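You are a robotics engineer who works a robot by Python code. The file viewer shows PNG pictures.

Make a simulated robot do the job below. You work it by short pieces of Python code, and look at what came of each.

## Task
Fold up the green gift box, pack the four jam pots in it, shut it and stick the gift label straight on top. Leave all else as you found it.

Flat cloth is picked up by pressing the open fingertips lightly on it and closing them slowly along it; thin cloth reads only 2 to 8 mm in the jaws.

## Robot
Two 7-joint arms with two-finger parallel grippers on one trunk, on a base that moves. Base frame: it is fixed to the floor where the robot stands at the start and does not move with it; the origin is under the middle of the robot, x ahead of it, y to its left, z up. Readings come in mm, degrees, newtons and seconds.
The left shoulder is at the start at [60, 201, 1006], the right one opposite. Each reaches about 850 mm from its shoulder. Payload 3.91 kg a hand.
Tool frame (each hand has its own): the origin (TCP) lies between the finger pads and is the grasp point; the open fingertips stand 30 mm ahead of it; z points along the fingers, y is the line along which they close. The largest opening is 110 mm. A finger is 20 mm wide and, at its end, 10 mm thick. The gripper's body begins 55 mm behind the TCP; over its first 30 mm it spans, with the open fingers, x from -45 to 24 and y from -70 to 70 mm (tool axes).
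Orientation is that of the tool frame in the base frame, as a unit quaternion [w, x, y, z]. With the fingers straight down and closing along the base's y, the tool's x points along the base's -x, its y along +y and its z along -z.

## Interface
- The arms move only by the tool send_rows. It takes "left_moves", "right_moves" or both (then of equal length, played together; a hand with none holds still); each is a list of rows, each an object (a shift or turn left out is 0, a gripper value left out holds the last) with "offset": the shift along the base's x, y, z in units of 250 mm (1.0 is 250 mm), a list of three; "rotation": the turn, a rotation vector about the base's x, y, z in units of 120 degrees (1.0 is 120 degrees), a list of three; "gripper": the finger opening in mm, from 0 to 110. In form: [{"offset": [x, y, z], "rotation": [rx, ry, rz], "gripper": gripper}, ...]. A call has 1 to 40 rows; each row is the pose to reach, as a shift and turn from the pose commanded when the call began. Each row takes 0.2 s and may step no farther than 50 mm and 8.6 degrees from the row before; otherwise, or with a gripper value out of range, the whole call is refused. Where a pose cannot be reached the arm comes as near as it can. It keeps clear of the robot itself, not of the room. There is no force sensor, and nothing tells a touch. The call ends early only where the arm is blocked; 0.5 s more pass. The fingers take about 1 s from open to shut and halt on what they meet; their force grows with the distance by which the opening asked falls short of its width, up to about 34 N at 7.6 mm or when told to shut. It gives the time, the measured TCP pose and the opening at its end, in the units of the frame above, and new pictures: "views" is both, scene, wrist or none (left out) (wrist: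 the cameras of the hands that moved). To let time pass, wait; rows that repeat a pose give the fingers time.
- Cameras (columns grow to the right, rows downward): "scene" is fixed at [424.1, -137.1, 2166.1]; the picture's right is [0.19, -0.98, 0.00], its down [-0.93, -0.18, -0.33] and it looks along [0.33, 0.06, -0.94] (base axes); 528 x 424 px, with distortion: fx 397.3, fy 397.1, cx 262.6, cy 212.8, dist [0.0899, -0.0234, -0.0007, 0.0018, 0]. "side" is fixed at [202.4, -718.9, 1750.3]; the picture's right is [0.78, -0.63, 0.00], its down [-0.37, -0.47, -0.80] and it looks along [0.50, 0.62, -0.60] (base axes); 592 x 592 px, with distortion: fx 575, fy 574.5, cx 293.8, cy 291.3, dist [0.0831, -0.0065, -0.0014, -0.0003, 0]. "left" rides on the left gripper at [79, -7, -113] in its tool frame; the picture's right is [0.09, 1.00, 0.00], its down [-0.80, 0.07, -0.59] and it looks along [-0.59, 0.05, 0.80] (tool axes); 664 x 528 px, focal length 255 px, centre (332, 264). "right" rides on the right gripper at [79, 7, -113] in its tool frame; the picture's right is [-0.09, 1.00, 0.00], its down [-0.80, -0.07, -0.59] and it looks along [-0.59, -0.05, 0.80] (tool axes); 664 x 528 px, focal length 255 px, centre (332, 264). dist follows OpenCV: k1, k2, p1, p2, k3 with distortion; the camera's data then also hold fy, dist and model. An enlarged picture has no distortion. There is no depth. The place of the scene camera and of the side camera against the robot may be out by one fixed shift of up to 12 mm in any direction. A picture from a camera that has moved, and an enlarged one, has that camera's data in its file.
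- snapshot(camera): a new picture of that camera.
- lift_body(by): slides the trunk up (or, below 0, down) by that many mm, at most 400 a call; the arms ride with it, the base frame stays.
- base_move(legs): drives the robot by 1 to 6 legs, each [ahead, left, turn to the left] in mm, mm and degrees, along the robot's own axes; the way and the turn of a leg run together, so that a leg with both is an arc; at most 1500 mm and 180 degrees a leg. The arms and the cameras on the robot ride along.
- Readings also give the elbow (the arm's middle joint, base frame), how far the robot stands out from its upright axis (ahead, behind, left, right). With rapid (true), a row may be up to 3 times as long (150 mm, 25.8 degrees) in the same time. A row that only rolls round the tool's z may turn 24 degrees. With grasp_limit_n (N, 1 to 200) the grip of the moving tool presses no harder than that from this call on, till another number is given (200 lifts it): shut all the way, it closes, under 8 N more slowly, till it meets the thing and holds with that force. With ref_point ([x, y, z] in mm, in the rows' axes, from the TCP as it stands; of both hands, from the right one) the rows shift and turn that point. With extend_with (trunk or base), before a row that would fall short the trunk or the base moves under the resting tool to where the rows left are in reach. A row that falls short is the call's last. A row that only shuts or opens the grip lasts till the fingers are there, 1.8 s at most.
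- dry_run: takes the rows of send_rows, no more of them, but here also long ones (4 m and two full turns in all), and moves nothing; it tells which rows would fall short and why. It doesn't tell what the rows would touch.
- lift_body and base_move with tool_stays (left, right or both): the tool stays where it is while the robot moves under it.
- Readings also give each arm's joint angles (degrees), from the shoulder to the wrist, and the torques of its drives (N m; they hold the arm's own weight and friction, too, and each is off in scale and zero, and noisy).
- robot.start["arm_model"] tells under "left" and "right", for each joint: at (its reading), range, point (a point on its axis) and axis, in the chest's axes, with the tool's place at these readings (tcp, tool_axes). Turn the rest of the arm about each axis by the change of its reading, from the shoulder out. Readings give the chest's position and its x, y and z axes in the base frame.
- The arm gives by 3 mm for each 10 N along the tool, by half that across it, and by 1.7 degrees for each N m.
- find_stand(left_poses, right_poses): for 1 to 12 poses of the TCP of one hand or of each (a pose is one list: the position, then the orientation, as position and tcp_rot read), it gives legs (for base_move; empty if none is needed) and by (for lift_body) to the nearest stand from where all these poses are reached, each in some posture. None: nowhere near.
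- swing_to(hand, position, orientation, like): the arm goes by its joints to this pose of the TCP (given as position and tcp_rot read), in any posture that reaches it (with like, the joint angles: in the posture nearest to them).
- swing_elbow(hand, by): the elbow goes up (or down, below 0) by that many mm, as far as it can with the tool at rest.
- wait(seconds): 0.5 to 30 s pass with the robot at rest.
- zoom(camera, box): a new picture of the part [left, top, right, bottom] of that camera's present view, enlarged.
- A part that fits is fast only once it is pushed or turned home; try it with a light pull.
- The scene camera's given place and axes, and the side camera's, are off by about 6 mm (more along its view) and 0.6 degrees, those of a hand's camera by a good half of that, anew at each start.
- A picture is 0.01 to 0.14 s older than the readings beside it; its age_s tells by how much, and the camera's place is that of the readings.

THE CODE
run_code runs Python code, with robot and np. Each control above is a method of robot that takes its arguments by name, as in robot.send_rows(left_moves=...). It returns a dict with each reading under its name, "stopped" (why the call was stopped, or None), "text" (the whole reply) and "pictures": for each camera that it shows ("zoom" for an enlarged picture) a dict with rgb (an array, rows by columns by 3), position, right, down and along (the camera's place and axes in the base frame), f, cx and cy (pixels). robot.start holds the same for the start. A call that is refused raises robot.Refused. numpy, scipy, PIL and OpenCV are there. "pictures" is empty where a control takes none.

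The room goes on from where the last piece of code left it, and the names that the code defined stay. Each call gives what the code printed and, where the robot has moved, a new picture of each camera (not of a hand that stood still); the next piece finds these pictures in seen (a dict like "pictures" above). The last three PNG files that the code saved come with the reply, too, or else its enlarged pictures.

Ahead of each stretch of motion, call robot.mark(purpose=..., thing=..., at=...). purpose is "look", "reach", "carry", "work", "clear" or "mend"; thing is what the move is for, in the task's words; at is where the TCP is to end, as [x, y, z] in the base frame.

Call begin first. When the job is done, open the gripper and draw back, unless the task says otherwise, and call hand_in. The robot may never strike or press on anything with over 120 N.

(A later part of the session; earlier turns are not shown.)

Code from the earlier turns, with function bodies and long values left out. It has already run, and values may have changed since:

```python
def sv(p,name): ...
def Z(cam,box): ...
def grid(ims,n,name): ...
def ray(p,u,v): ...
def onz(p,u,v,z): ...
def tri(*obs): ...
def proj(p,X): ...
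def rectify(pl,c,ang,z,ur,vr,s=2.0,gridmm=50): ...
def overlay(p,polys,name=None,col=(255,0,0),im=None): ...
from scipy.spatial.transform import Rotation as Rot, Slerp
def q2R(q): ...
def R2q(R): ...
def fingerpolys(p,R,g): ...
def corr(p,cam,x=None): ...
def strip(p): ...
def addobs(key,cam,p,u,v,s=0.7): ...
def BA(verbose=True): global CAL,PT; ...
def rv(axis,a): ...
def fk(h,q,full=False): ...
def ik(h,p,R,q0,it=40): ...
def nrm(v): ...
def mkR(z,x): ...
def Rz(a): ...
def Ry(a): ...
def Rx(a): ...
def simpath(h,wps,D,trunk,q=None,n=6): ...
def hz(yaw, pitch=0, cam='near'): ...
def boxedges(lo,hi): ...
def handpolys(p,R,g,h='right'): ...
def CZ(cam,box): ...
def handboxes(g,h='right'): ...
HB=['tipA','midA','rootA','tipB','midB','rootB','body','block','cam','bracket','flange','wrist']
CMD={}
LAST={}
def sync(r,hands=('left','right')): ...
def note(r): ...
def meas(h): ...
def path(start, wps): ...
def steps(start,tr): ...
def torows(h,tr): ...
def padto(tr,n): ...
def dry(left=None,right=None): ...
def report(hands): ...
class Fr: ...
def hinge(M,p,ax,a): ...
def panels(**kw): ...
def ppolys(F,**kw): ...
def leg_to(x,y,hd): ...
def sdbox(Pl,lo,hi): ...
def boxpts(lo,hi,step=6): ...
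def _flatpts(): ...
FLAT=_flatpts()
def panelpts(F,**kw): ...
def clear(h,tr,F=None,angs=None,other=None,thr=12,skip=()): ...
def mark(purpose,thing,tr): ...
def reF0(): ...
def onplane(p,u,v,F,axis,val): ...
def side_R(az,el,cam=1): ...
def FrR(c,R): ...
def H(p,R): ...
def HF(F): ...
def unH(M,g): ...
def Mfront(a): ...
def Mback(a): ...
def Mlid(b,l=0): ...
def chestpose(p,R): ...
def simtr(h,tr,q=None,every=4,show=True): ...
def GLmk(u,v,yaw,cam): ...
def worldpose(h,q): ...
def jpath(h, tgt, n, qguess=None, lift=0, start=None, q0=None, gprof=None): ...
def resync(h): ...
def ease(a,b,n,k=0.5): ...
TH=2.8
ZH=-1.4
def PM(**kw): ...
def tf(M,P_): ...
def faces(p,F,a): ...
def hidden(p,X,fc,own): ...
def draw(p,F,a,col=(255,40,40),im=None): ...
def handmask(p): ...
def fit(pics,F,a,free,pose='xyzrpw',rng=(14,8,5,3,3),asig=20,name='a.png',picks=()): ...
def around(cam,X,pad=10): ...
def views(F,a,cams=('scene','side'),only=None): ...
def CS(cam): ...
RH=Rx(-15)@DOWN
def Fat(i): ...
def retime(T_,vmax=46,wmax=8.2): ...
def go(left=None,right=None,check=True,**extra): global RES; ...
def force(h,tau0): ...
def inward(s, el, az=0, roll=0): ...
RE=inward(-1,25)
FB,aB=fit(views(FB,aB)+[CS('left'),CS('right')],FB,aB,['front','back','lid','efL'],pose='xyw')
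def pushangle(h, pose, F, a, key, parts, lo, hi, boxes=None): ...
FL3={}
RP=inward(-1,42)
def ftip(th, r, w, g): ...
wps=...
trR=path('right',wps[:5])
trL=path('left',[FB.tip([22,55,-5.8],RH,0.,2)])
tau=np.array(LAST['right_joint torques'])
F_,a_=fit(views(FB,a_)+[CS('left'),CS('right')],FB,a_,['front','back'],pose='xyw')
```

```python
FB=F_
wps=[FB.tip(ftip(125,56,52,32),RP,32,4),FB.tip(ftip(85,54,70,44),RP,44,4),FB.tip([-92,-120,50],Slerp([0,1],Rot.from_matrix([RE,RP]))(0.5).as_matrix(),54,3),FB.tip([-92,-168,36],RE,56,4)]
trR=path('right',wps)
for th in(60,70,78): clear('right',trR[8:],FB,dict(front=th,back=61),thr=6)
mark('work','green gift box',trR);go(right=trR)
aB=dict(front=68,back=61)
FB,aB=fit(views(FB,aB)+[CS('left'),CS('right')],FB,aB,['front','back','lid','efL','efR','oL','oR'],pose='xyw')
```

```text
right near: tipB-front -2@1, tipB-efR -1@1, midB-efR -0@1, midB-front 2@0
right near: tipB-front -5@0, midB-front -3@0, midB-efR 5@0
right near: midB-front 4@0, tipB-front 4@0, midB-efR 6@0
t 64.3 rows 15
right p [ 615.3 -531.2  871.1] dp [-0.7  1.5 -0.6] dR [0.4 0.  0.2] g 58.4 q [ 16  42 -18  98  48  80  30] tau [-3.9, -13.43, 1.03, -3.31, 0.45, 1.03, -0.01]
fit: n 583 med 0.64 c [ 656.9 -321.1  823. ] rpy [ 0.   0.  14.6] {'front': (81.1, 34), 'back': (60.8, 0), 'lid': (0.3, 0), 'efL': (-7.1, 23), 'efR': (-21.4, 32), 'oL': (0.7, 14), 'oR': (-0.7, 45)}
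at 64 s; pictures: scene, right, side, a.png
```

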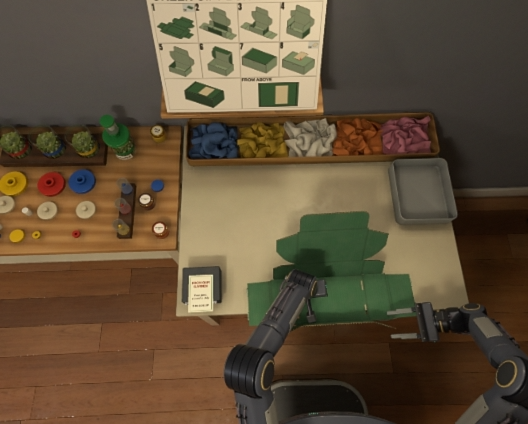

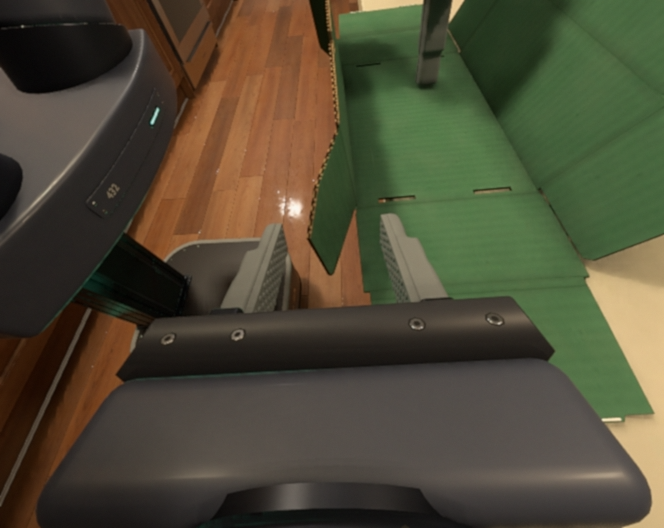

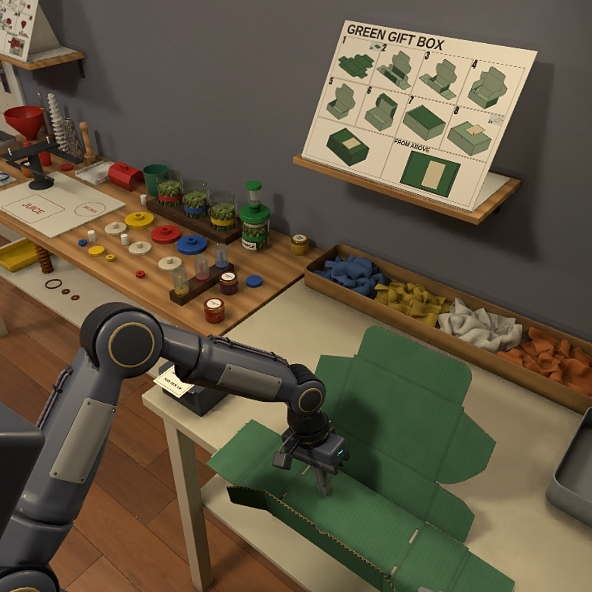

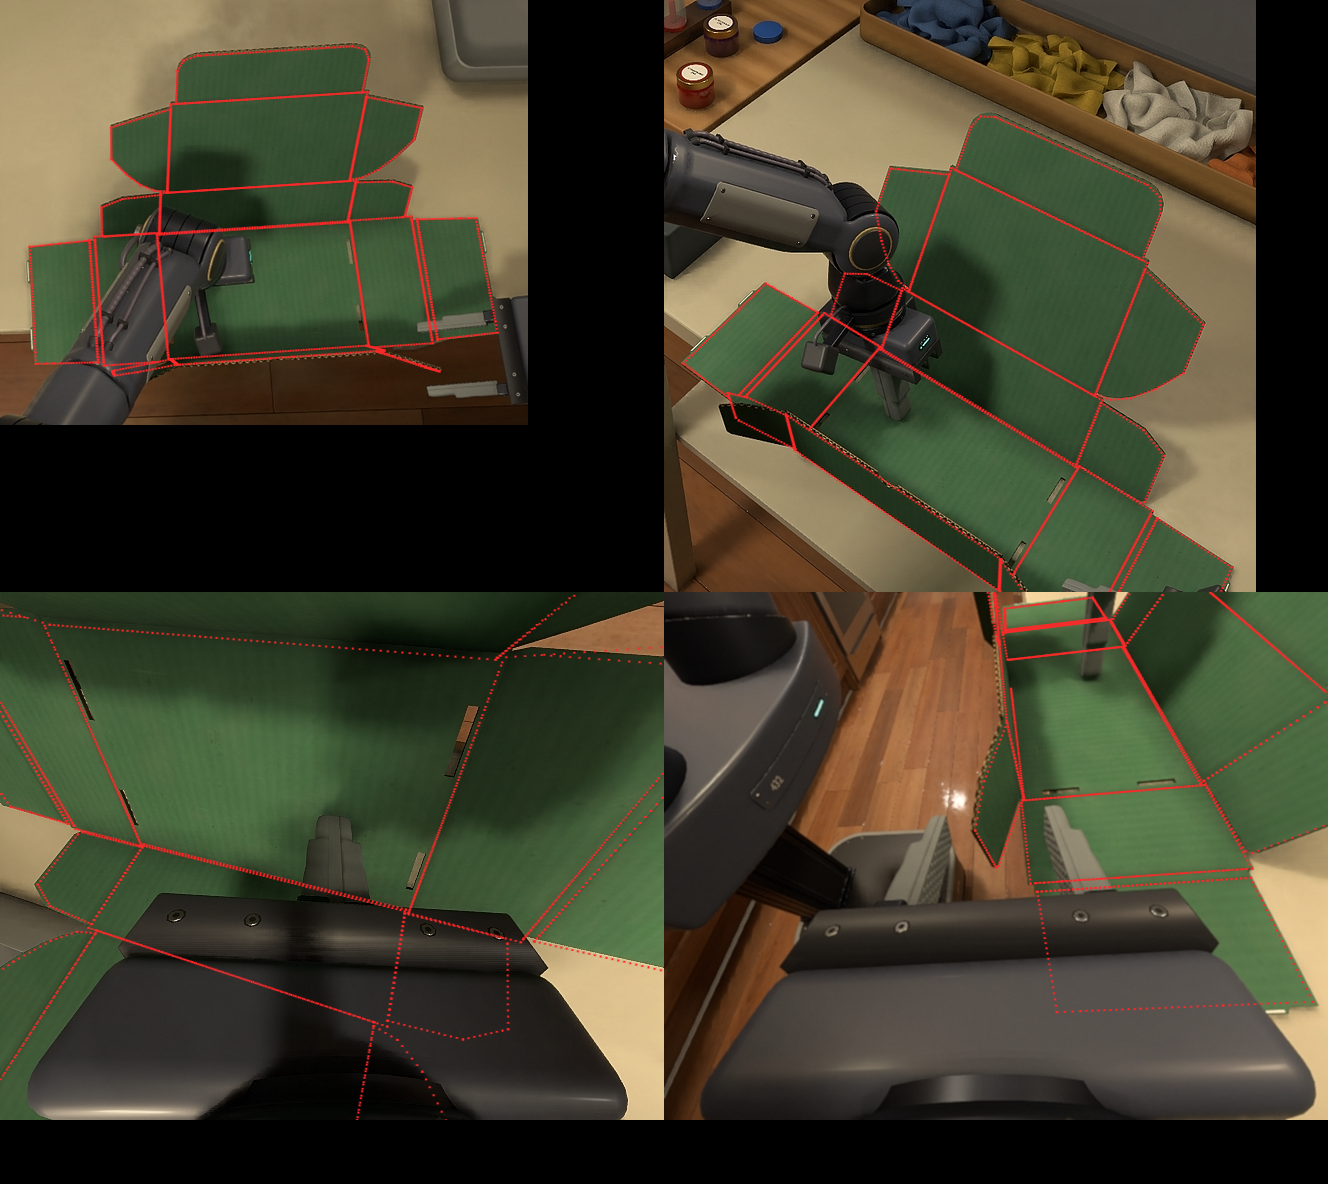

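```python
def earpose(F,s,wall,th,eps,R,g,r=24,l=56,extra=0):
    n='L' if s>0 else 'R';k=('ef' if wall=='front' else 'eb')+n;sg=-1 if wall=='front' else 1
    X=tf(PM(**{wall:th,k:eps})[k],[sg*(74+r),s*(114.5+l),-TH-extra])
    ysg=np.sign(R[0,1])*sg   # the finger on the wall's side pushes
    off=[10,ysg*(g/2+np.interp(eps,[75,115],[0,8])),30]
    return F.tip(X,R,g,0,off)[:3]
resync('right');RE=inward(-1,33)
wps=[earpose(FB,-1,'front',81,e,RE,g)+(n,) for e,g,n in((-15,44,3),(20,30,3),(55,24,3),(90,24,3),(120,24,3),(145,24,3))]
trR=path('right',wps)
print([pushangle('right',t,FB,aB,'efR',['efR'],-25,180,['tipB','midB','rootB']) for t in trR])
clear('right',trR,FB,dict(back=61,front=81),other=('left',[CMD['left']]),thr=10,skip=('efR',))
mark('work','green gift box',trR);go(right=trR)
a_=dict(aB,efR=143,front=75,efL=-20)
F_,a_=fit(views(FB,a_)+[CS('left'),CS('right')],FB,a_,['front','back','efR','efL'],pose='xyw')
```

```text
[None, np.float64(-19.5), np.float64(-12.0), np.float64(-1.5), np.float64(7.5), np.float64(18.0), np.float64(28.5), np.float64(40.5), np.float64(51.0), np.float64(64.5), np.float64(76.5), np.float64(88.5), np.float64(99.0), np.float64(109.5), np.float64(118.5), np.float64(127.5), np.float64(138.0), np.float64(144.0)]
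right near: tipA-oR 3@2, tipA-table 6@2, tipB-oR 6@4
t 68.3 rows 18
right p [ 659.5 -424.9  857.1] dp [ 1.4 -0.7 -1.4] dR [-0.2  0.1 -0.3] g 24.1 q [  2  48 -16  93  52  67  41] tau [-5.1, -13.42, 1.77, -3.44, 0.57, 0.74, 0.01]
fit: n 531 med 0.73 c [ 656.9 -321.   823. ] rpy [ 0.   0.  14.6] {'front': (80.1, 61), 'back': (60.8, 0), 'efR': (147.4, 30), 'efL': (-17.9, 42)}
at 68 s; pictures: scene, right, side, a.png
```

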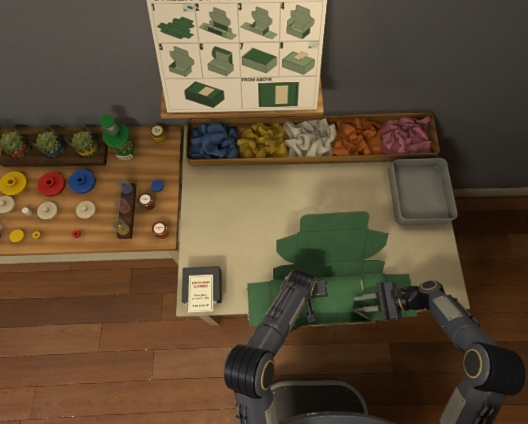

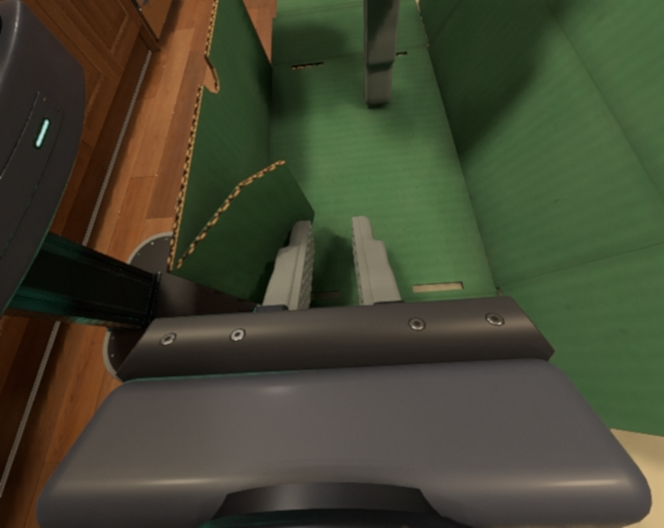

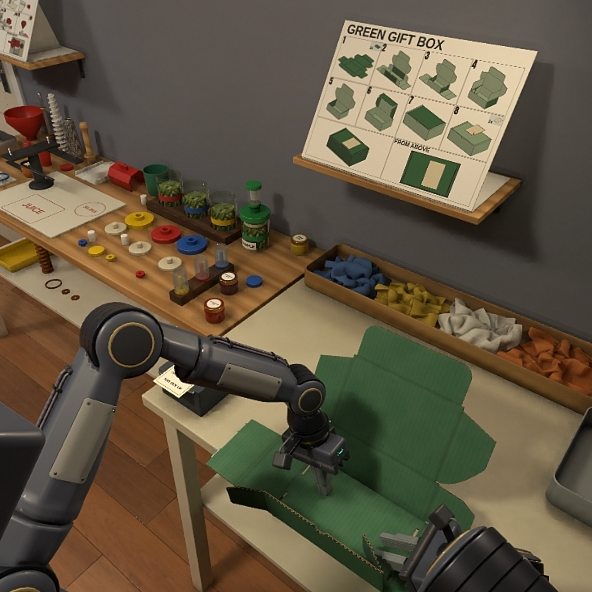

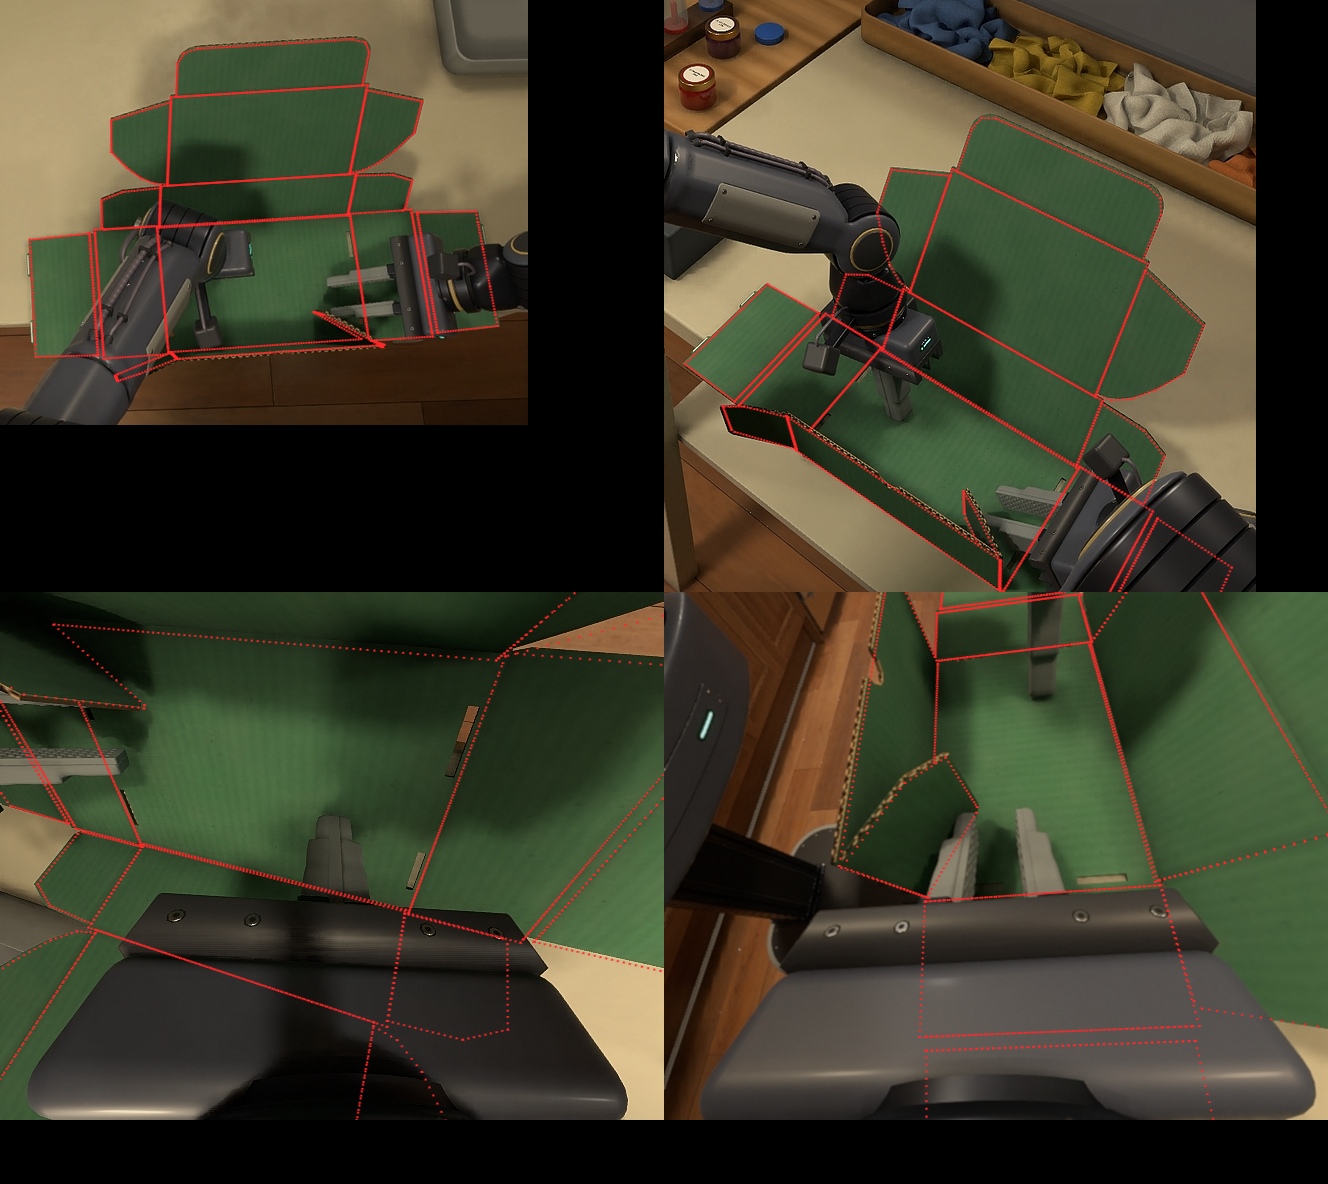

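```python
trR=path('right',[earpose(FB,-1,'front',81,162,RE,24)+(3,)])
go(right=trR)
a_=dict(a_,efR=160)
F_,a_=fit(views(FB,a_)+[CS('left'),CS('right')],FB,a_,['front','back','efR','efL'],pose='xyw',name=None)
```

```text
t 69.4 rows 3
right p [ 641.5 -420.2  855.3] dp [-0.6  0.1 -0.9] dR [-0.2  0.1 -0.1] g 24.1 q [  1  46 -16  97  53  64  40] tau [-4.65, -14.07, 1.88, -3.13, 0.49, 0.73, -0.01]
fit: n 547 med 1.00 c [ 656.2 -321.3  823. ] rpy [ 0.   0.  14.6] {'front': (75.9, 86), 'back': (60.6, 0), 'efR': (163.3, 25), 'efL': (-22.5, 38)}
at 69 s; pictures: scene, right, side, 195_zoom.png, 196_zoom.png
```

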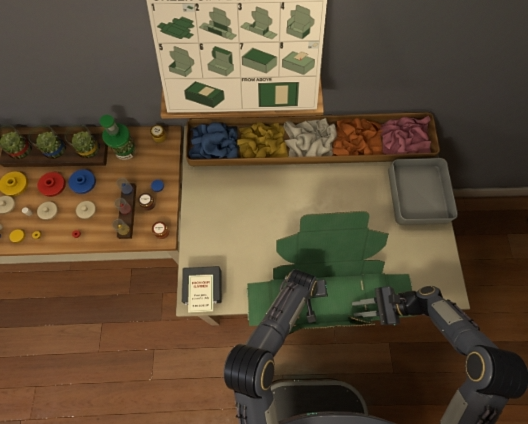

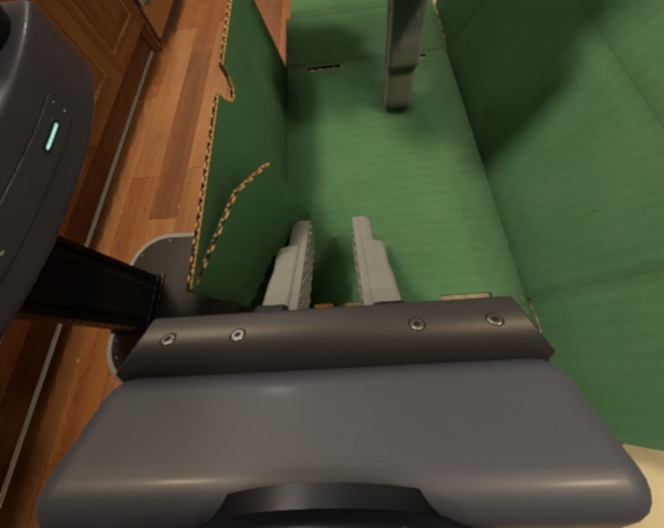

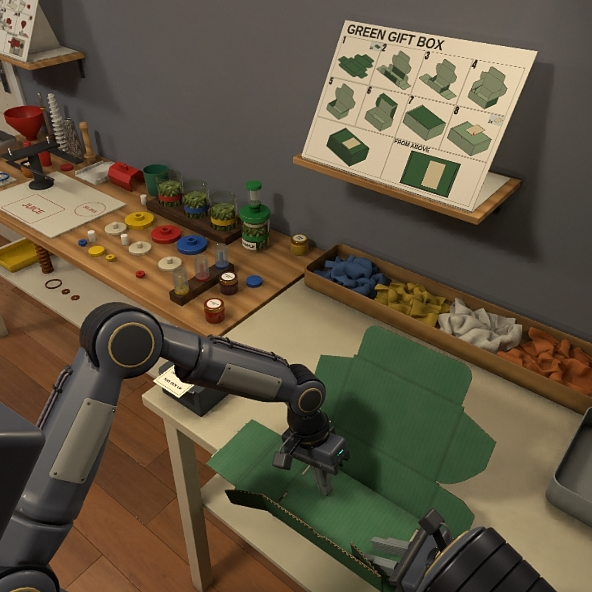

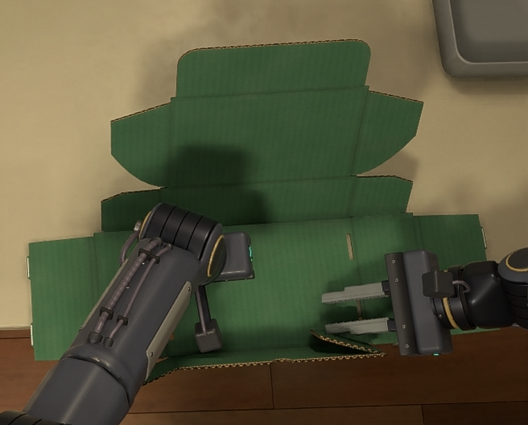

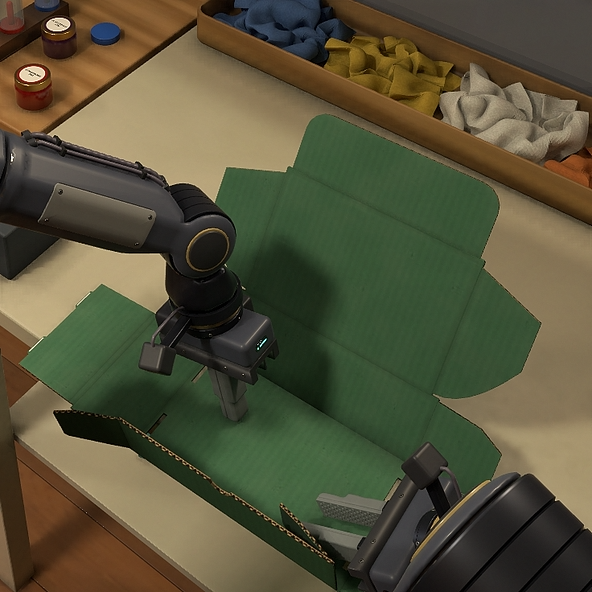

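```python
wps=[earpose(FB,-1,'front',81,e,RE,g)+(n,) for e,g,n in((125,24,3),(90,24,2))]+[FB.tip([10,-165,24],RE,32,2),FB.tip([70,-200,24],RE,46,3),FB.tip([86,-196,22],RE,48,2)]
trR=path('right',wps)
clear('right',trR,FB,dict(back=61,front=81,efR=90),thr=10)
mark('reach','green gift box',trR);go(right=trR)
aB=dict(aB,efR=90,efL=-20)
FB,aB=fit(views(FB,aB)+[CS('left'),CS('right')],FB,aB,['front','back','efR','efL'],pose='xyw',rng=(20,12,8,5,3,3))
```

```text
right near: midB-efR -7@0, midA-efR -7@0, tipB-efR -3@3, tipA-ebR 7@8, tipA-efR 8@2, tipB-floor 10@0, tipA-floor 10@0
t 72.7 rows 12
right p [ 798.4 -514.5  859.4] dp [ 2.5 -1.1 -1.9] dR [-0.2 -0.2  0.1] g 47.7 q [ 14  64 -17  48  47  91  55] tau [-5.82, -18.22, 1.18, -5.37, 0.77, 0.53, 0.01]
fit: n 588 med 0.90 c [ 656.3 -321.5  823. ] rpy [ 0.   0.  14.7] {'front': (76.4, 69), 'back': (60.6, 0), 'efR': (82.0, 51), 'efL': (-22.5, 40)}
at 73 s; pictures: scene, right, side, a.png
```

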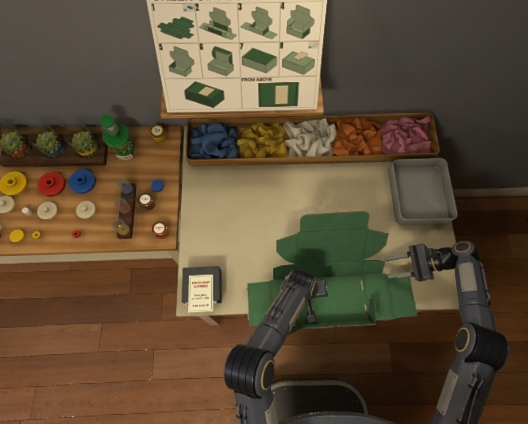

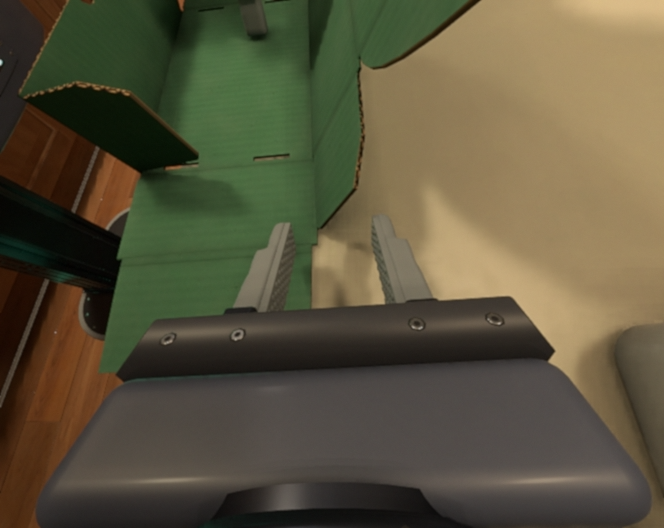

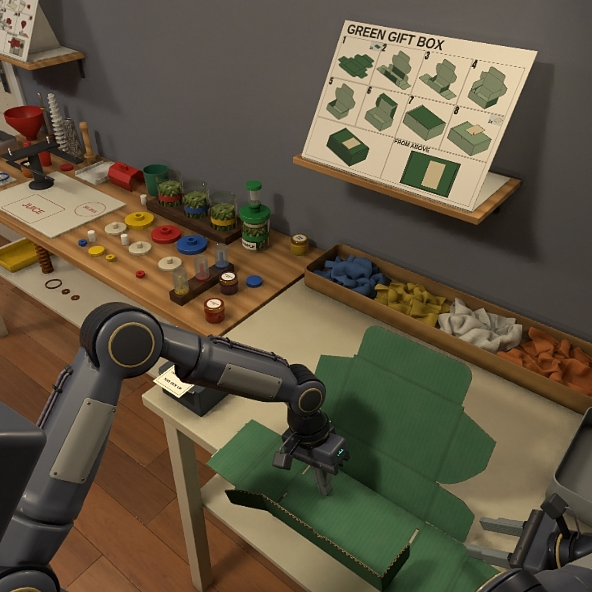

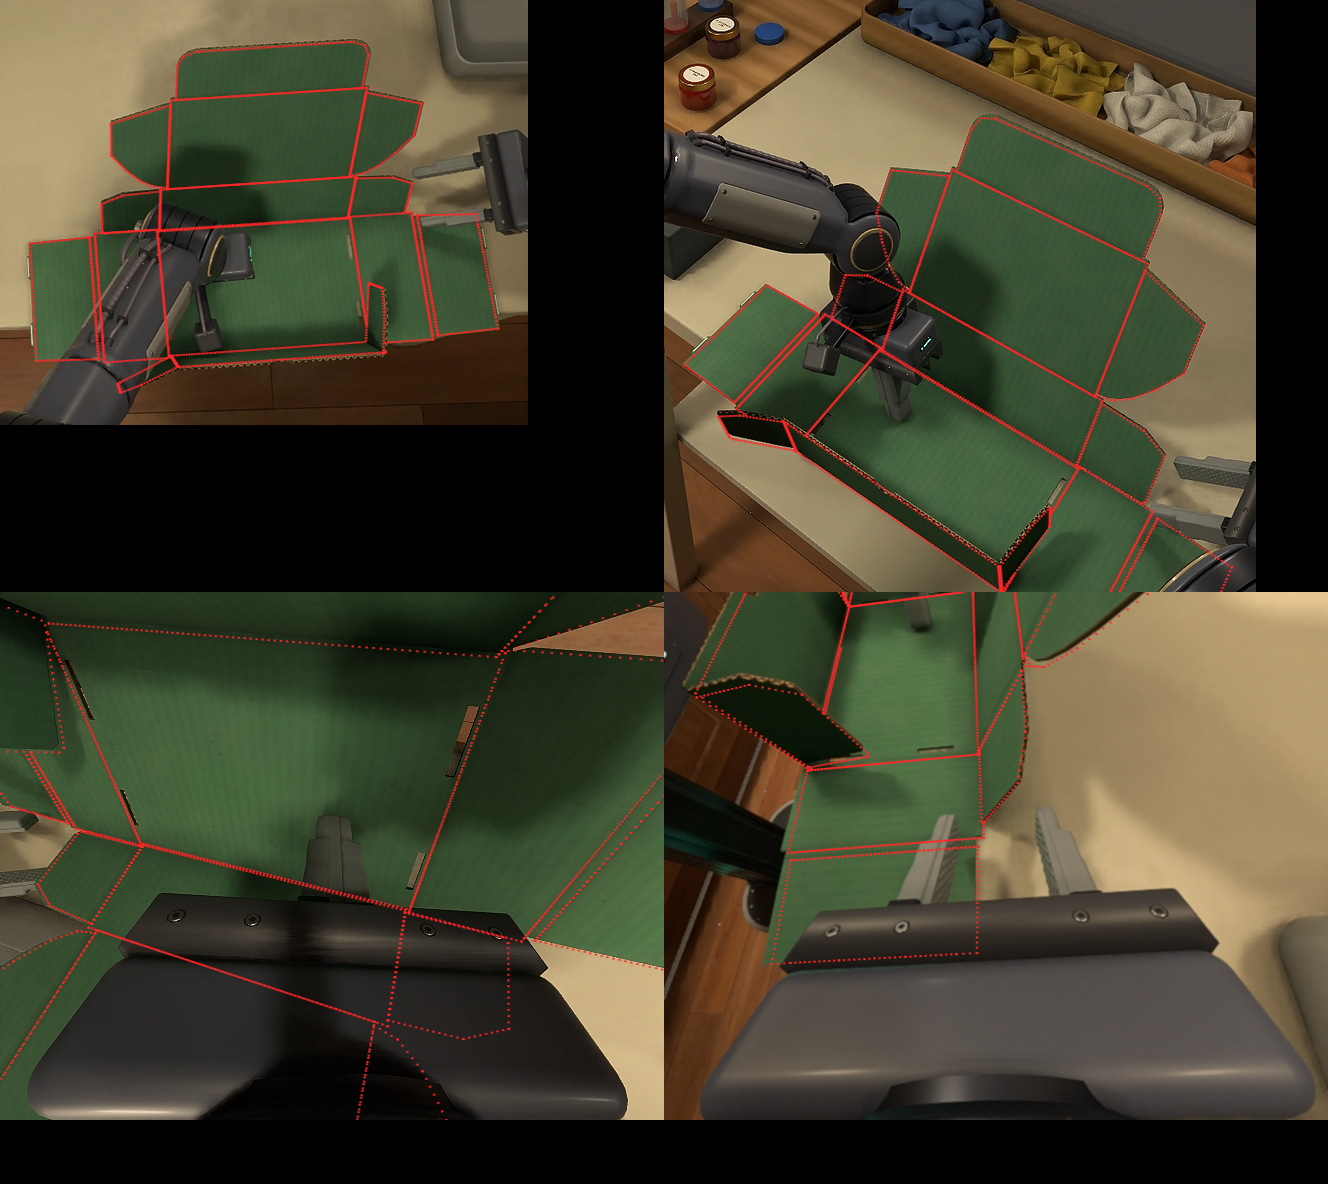

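```python
resync('right')
wps=[earpose(FB,-1,'back',61,0,RE,44,r=28,extra=12)+(3,)]+[earpose(FB,-1,'back',61,e,RE,g,r=r_)+(n,) for e,g,r_,n in((30,30,26,3),(60,24,22,3),(92,20,20,3),(125,20,22,3),(156,20,25,4))]
trR=path('right',wps)
print([pushangle('right',t,FB,aB,'ebR',['ebR'],-25,180,['tipA','midA','rootA']) for t in trR])
print([pushangle('right',t,FB,aB,'ebR',['ebR'],-25,180,['tipB','midB','rootB','body']) for t in trR])
clear('right',trR,FB,aB,other=('left',[CMD['left']]),thr=14,skip=('ebR',))
```

```text
[None, np.float64(-12.0), np.float64(-7.5), np.float64(3.0), np.float64(15.0), np.float64(28.5), np.float64(37.5), np.float64(46.5), np.float64(58.5), np.float64(67.5), np.float64(79.5), np.float64(90.0), np.float64(102.0), np.float64(114.0), np.float64(124.5), np.float64(133.5), np.float64(144.0), np.float64(154.5), np.float64(160.5)]
[None, np.float64(27.0), np.float64(31.5), np.float64(37.5), np.float64(42.0), None, None, None, None, None, None, None, None, None, np.float64(102.0), np.float64(114.0), np.float64(126.0), np.float64(132.0), np.float64(136.5)]
right near: tipB-oR 1@2, tipA-table 3@2, tipB-table 3@2, tipB-rR 6@1, tipB-iR 9@0, tipB-efR 11@11, midB-efR 11@13, tipA-oR 12@4, body-flR 12@18, midB-iR 12@2, midB-rR 12@2, tipA-back 14@18
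at 73 s; pictures: none, as the robot has not moved
```

```python
wps=[earpose(FB,-1,'back',61,0,RE,44,r=35,extra=12)+(3,)]+[earpose(FB,-1,'back',61,e,RE,g,r=r_)+(n,) for e,g,r_,n in((30,30,26,3),(60,24,22,3),(92,20,20,3),(125,20,22,3),(162,20,25,4))]
trR=path('right',wps)
mark('work','green gift box',trR);go(right=trR)
a_=dict(aB,ebR=165)
F_,a_=fit(views(FB,a_)+[CS('left'),CS('right')],FB,a_,['front','back','efR','ebR'],pose='xyw')
```

```text
t 77.1 rows 19
right p [ 727.6 -397.   862. ] dp [-2.3  0.5  1.5] dR [0.  0.  0.1] g 20.7 q [  1  56 -15  74  51  72  51] tau [-5.35, -16.42, 1.34, -4.58, 0.61, 0.5, 0.01]
fit: n 534 med 0.84 c [ 656.8 -321.7  823. ] rpy [ 0.   0.  14.7] {'front': (75.9, 100), 'back': (64.6, 0), 'efR': (82.5, 26), 'ebR': (167.5, 32)}
at 77 s; pictures: scene, right, side, a.png
```

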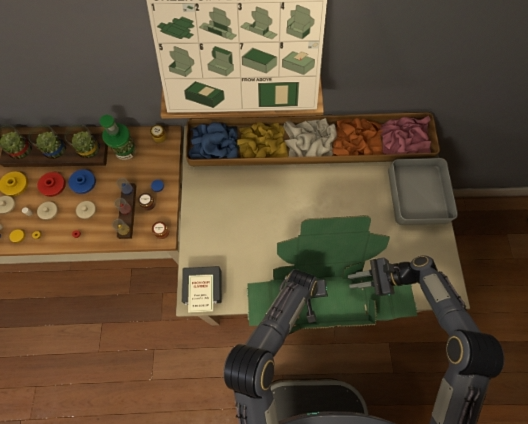

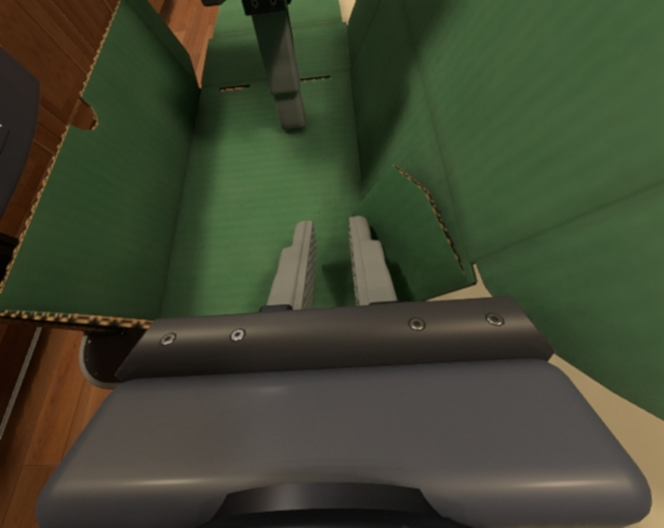

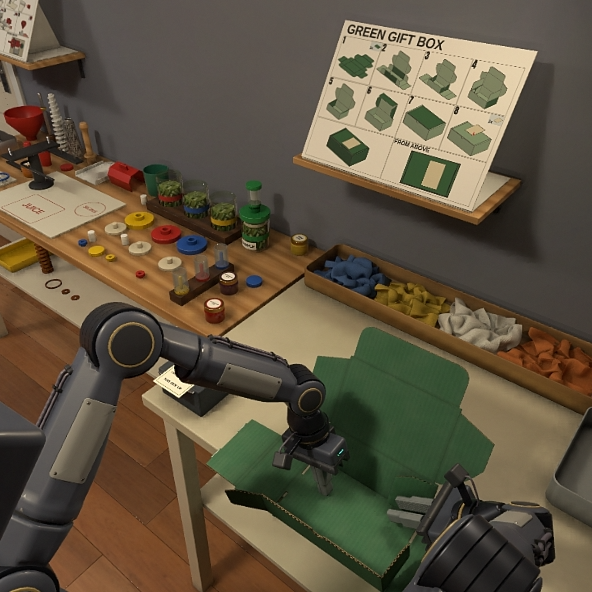

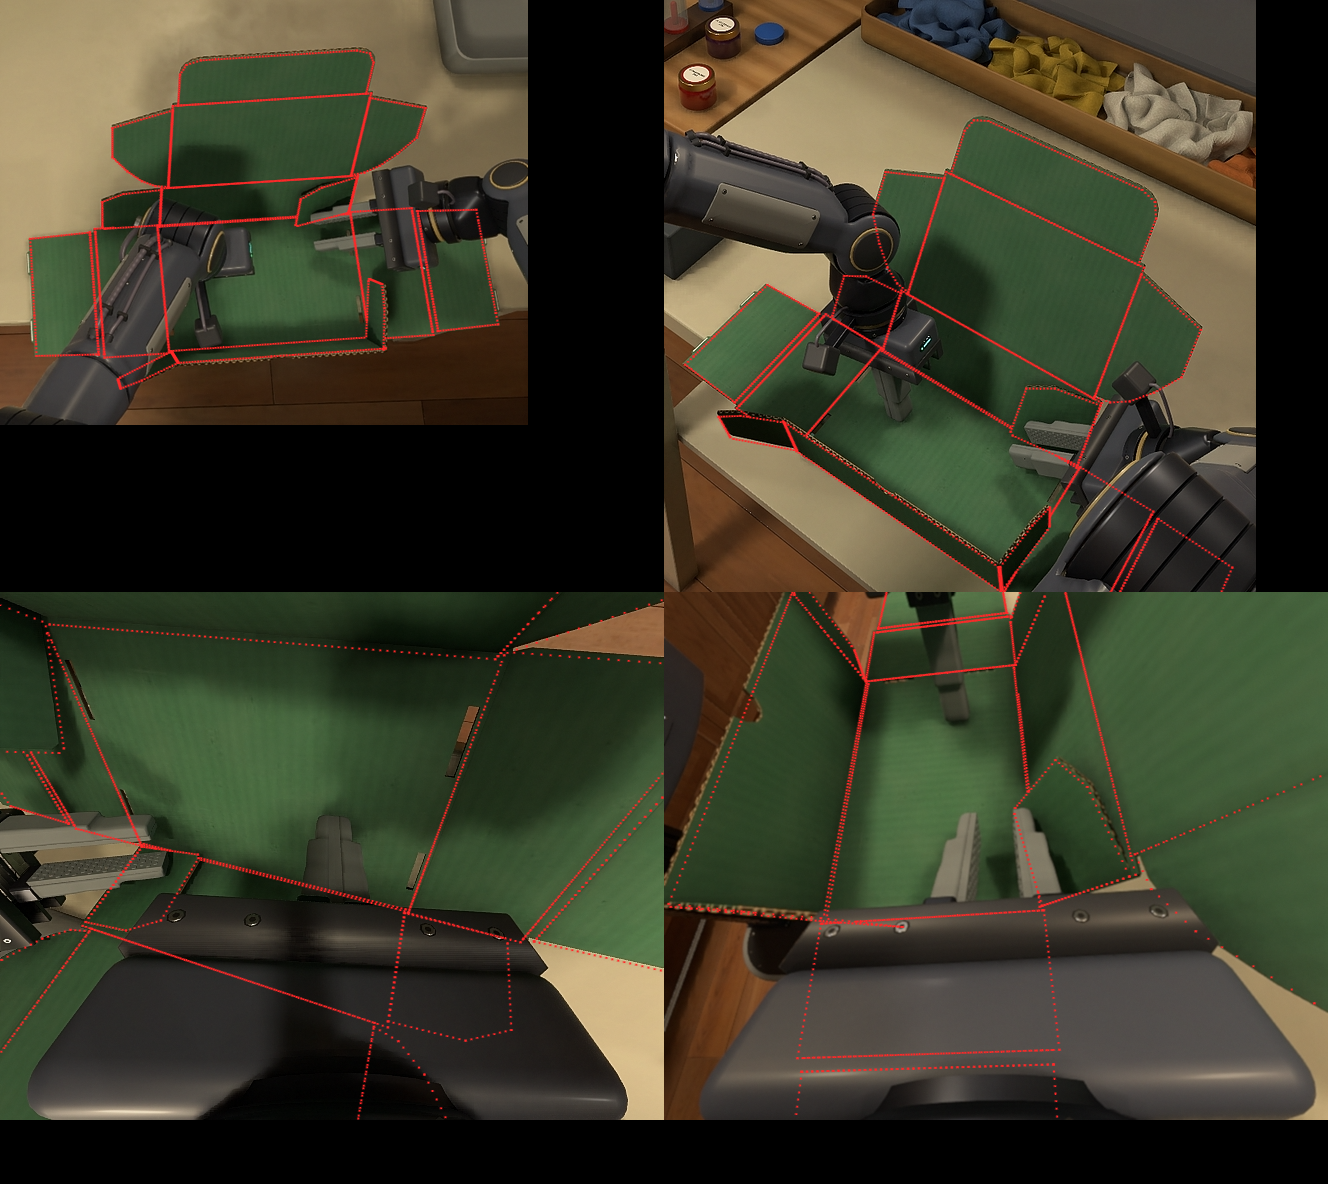

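```python
FB=F_;RB=inward(-1,3)
wps=[earpose(FB,-1,'back',64,e,RE,20,r=22)+(n,) for e,n in((125,3),(92,2))]+[FB.tip([18,-150,62],inward(-1,25),20,2),FB.tip([10,-140,100],inward(-1,14),70,3),FB.tip([7.5,-80,99],RB,99,4)]
trR=path('right',wps)
def cleang(tr,g0):
    # no opening steps under 3 mm (they go by way of a wider one)
    out=[];g=g0;gend=tr[-1][2]
    for p,R,x in tr:
        if abs(x-g)>=3.2 and (abs(gend-x)>=3.2 or x==gend): g=x
        out.append((p,R,float(g)))
    out[-1]=out[-1][:2]+(float(gend),);return out
trR=cleang(trR,20)
clear('right',trR[5:],FB,dict(front=76,back=65,efR=82,ebR=85),other=('left',[CMD['left']]),thr=12)
mark('reach','green gift box',trR);go(right=trR)
aB=dict(aB,back=64,ebR=85)
FB,aB=fit(views(FB,aB)+[CS('left'),CS('right')],FB,aB,['front','back','efR','ebR','lid'],pose='xyw')
```

```text
right near: midA-ebR 9@8, tipA-ebR 10@6
t 80.3 rows 14
right p [ 688.8 -426.3  922.9] dp [-3.2 -0.1 -0.7] dR [-0.1  0.1 -0. ] g 98.4 q [14 54 -6 81 64 90 41] tau [-4.91, -16.19, 2.25, -3.94, 0.74, 1.0, 0.09]
fit: n 564 med 0.90 c [ 657.1 -321.3  823. ] rpy [ 0.   0.  14.6] {'front': (75.5, 83), 'back': (64.0, 0), 'efR': (82.4, 19), 'ebR': (86.4, 39), 'lid': (0.2, 0)}
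at 80 s; pictures: scene, right, side, a.png
```

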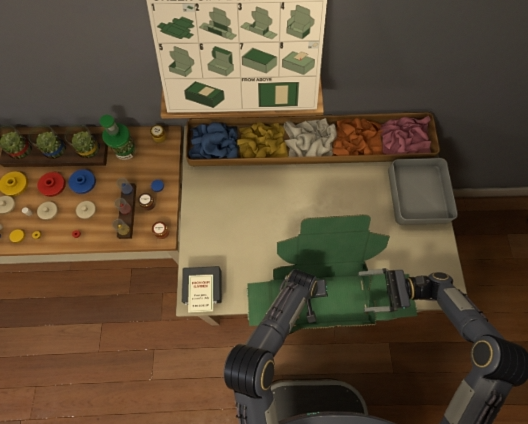

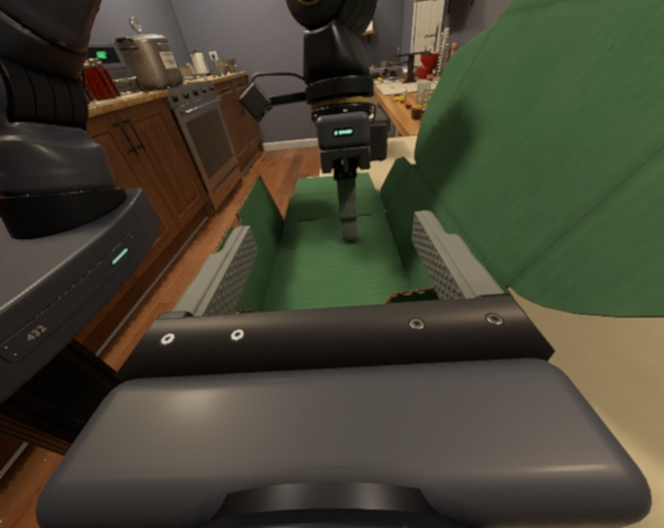

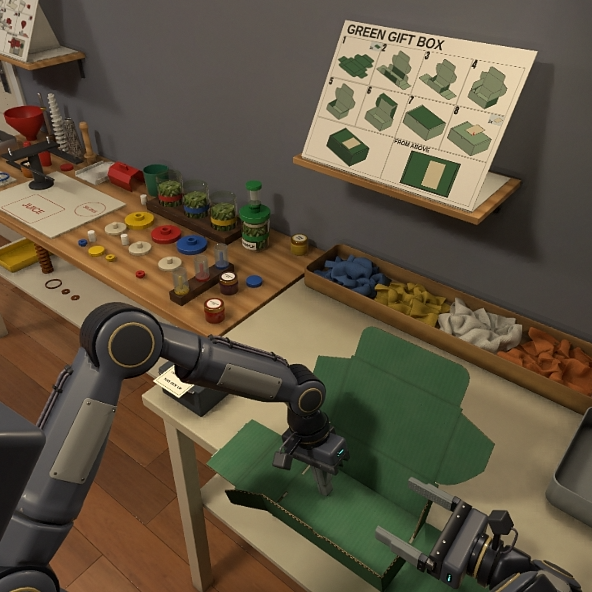

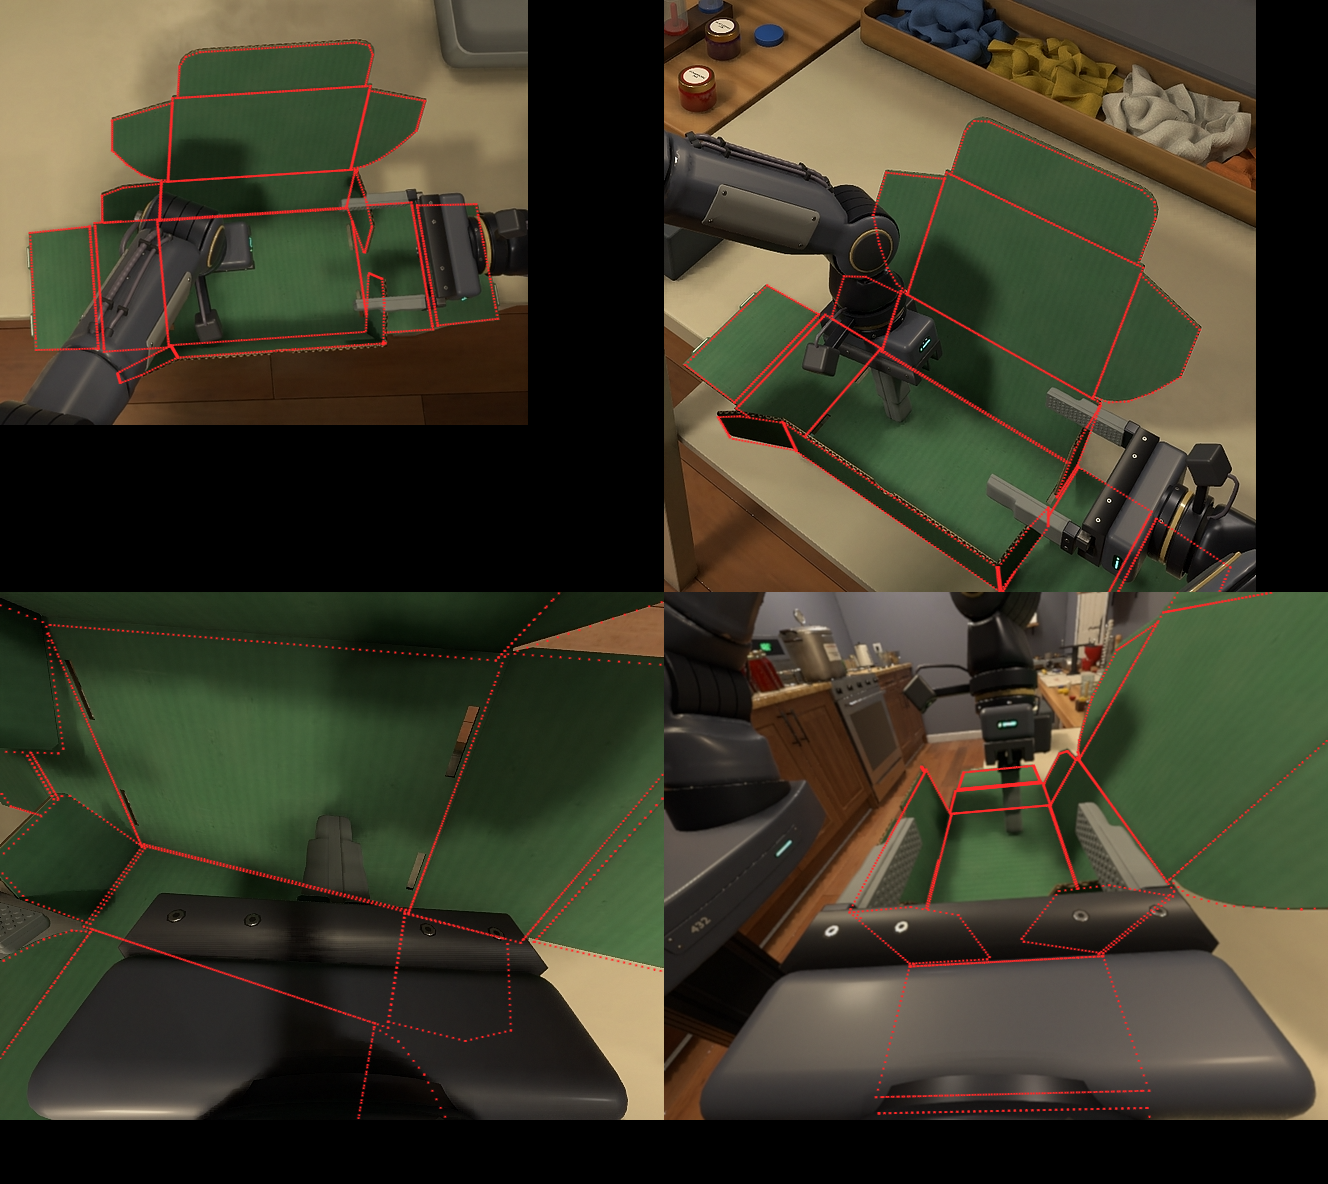

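```python
def Cpt(wall,th,eps=87):
    k='efR' if wall=='front' else 'ebR';sg=-1 if wall=='front' else 1
    return tf(PM(**{wall:th,k:eps})[k],[sg*143,-159,ZH])
def barpose(th,press,d,w=80):
    cb=Cpt('back',th);cf=Cpt('front',max(th,75.5));ub=cb[0]-d;uf=cf[0]+d
    return FB.tip([(ub+uf)/2,-w,cb[2]+10.3-2.0-press],RB,ub-uf,0)[:3]
resync('right');tau=np.array(LAST['right_joint torques'])
trR=path('right',[barpose(64,2,6)[:2]+(99.,3)])
seq=[barpose(th,2.5,6+(th-64)/27*2.5,80-(th-64)/27*3) for th in np.linspace(64,80,7)[1:]]
print([round(s[2],1) for s in seq])
trR+=[trR[-1][:2]+(seq[0][2],)]+[s[:2]+(n[2],) for s,n in zip(seq,seq[1:]+seq[-1:])]
mark('work','green gift box',trR);go(right=trR);print(force('right',tau))
a_=dict(aB,back=79,front=79)
F_,a_=fit(views(FB,a_)+[CS('left'),CS('right')],FB,a_,['front','back','efR','ebR','lid'],pose='xyw')
```

```text
[np.float64(96.3), np.float64(92.0), np.float64(87.8), np.float64(83.7), np.float64(77.1), np.float64(69.5)]
t 82.9 rows 10
right p [ 687.4 -425.7  909. ] dp [3.  0.3 4.4] dR [ 0.2  0.2 -0.1] g 69.4 q [14 56 -6 81 63 90 39] tau [-4.49, -11.89, 0.58, -2.65, -0.47, -0.63, 0.05]
[ 0.5 -2.7  9.5]
fit: n 572 med 0.87 c [ 656.2 -321.7  823. ] rpy [ 0.   0.  14.7] {'front': (75.3, 100), 'back': (77.6, 0), 'efR': (83.8, 25), 'ebR': (89.0, 44), 'lid': (0.1, 0)}
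at 83 s; pictures: scene, right, side, a.png
```

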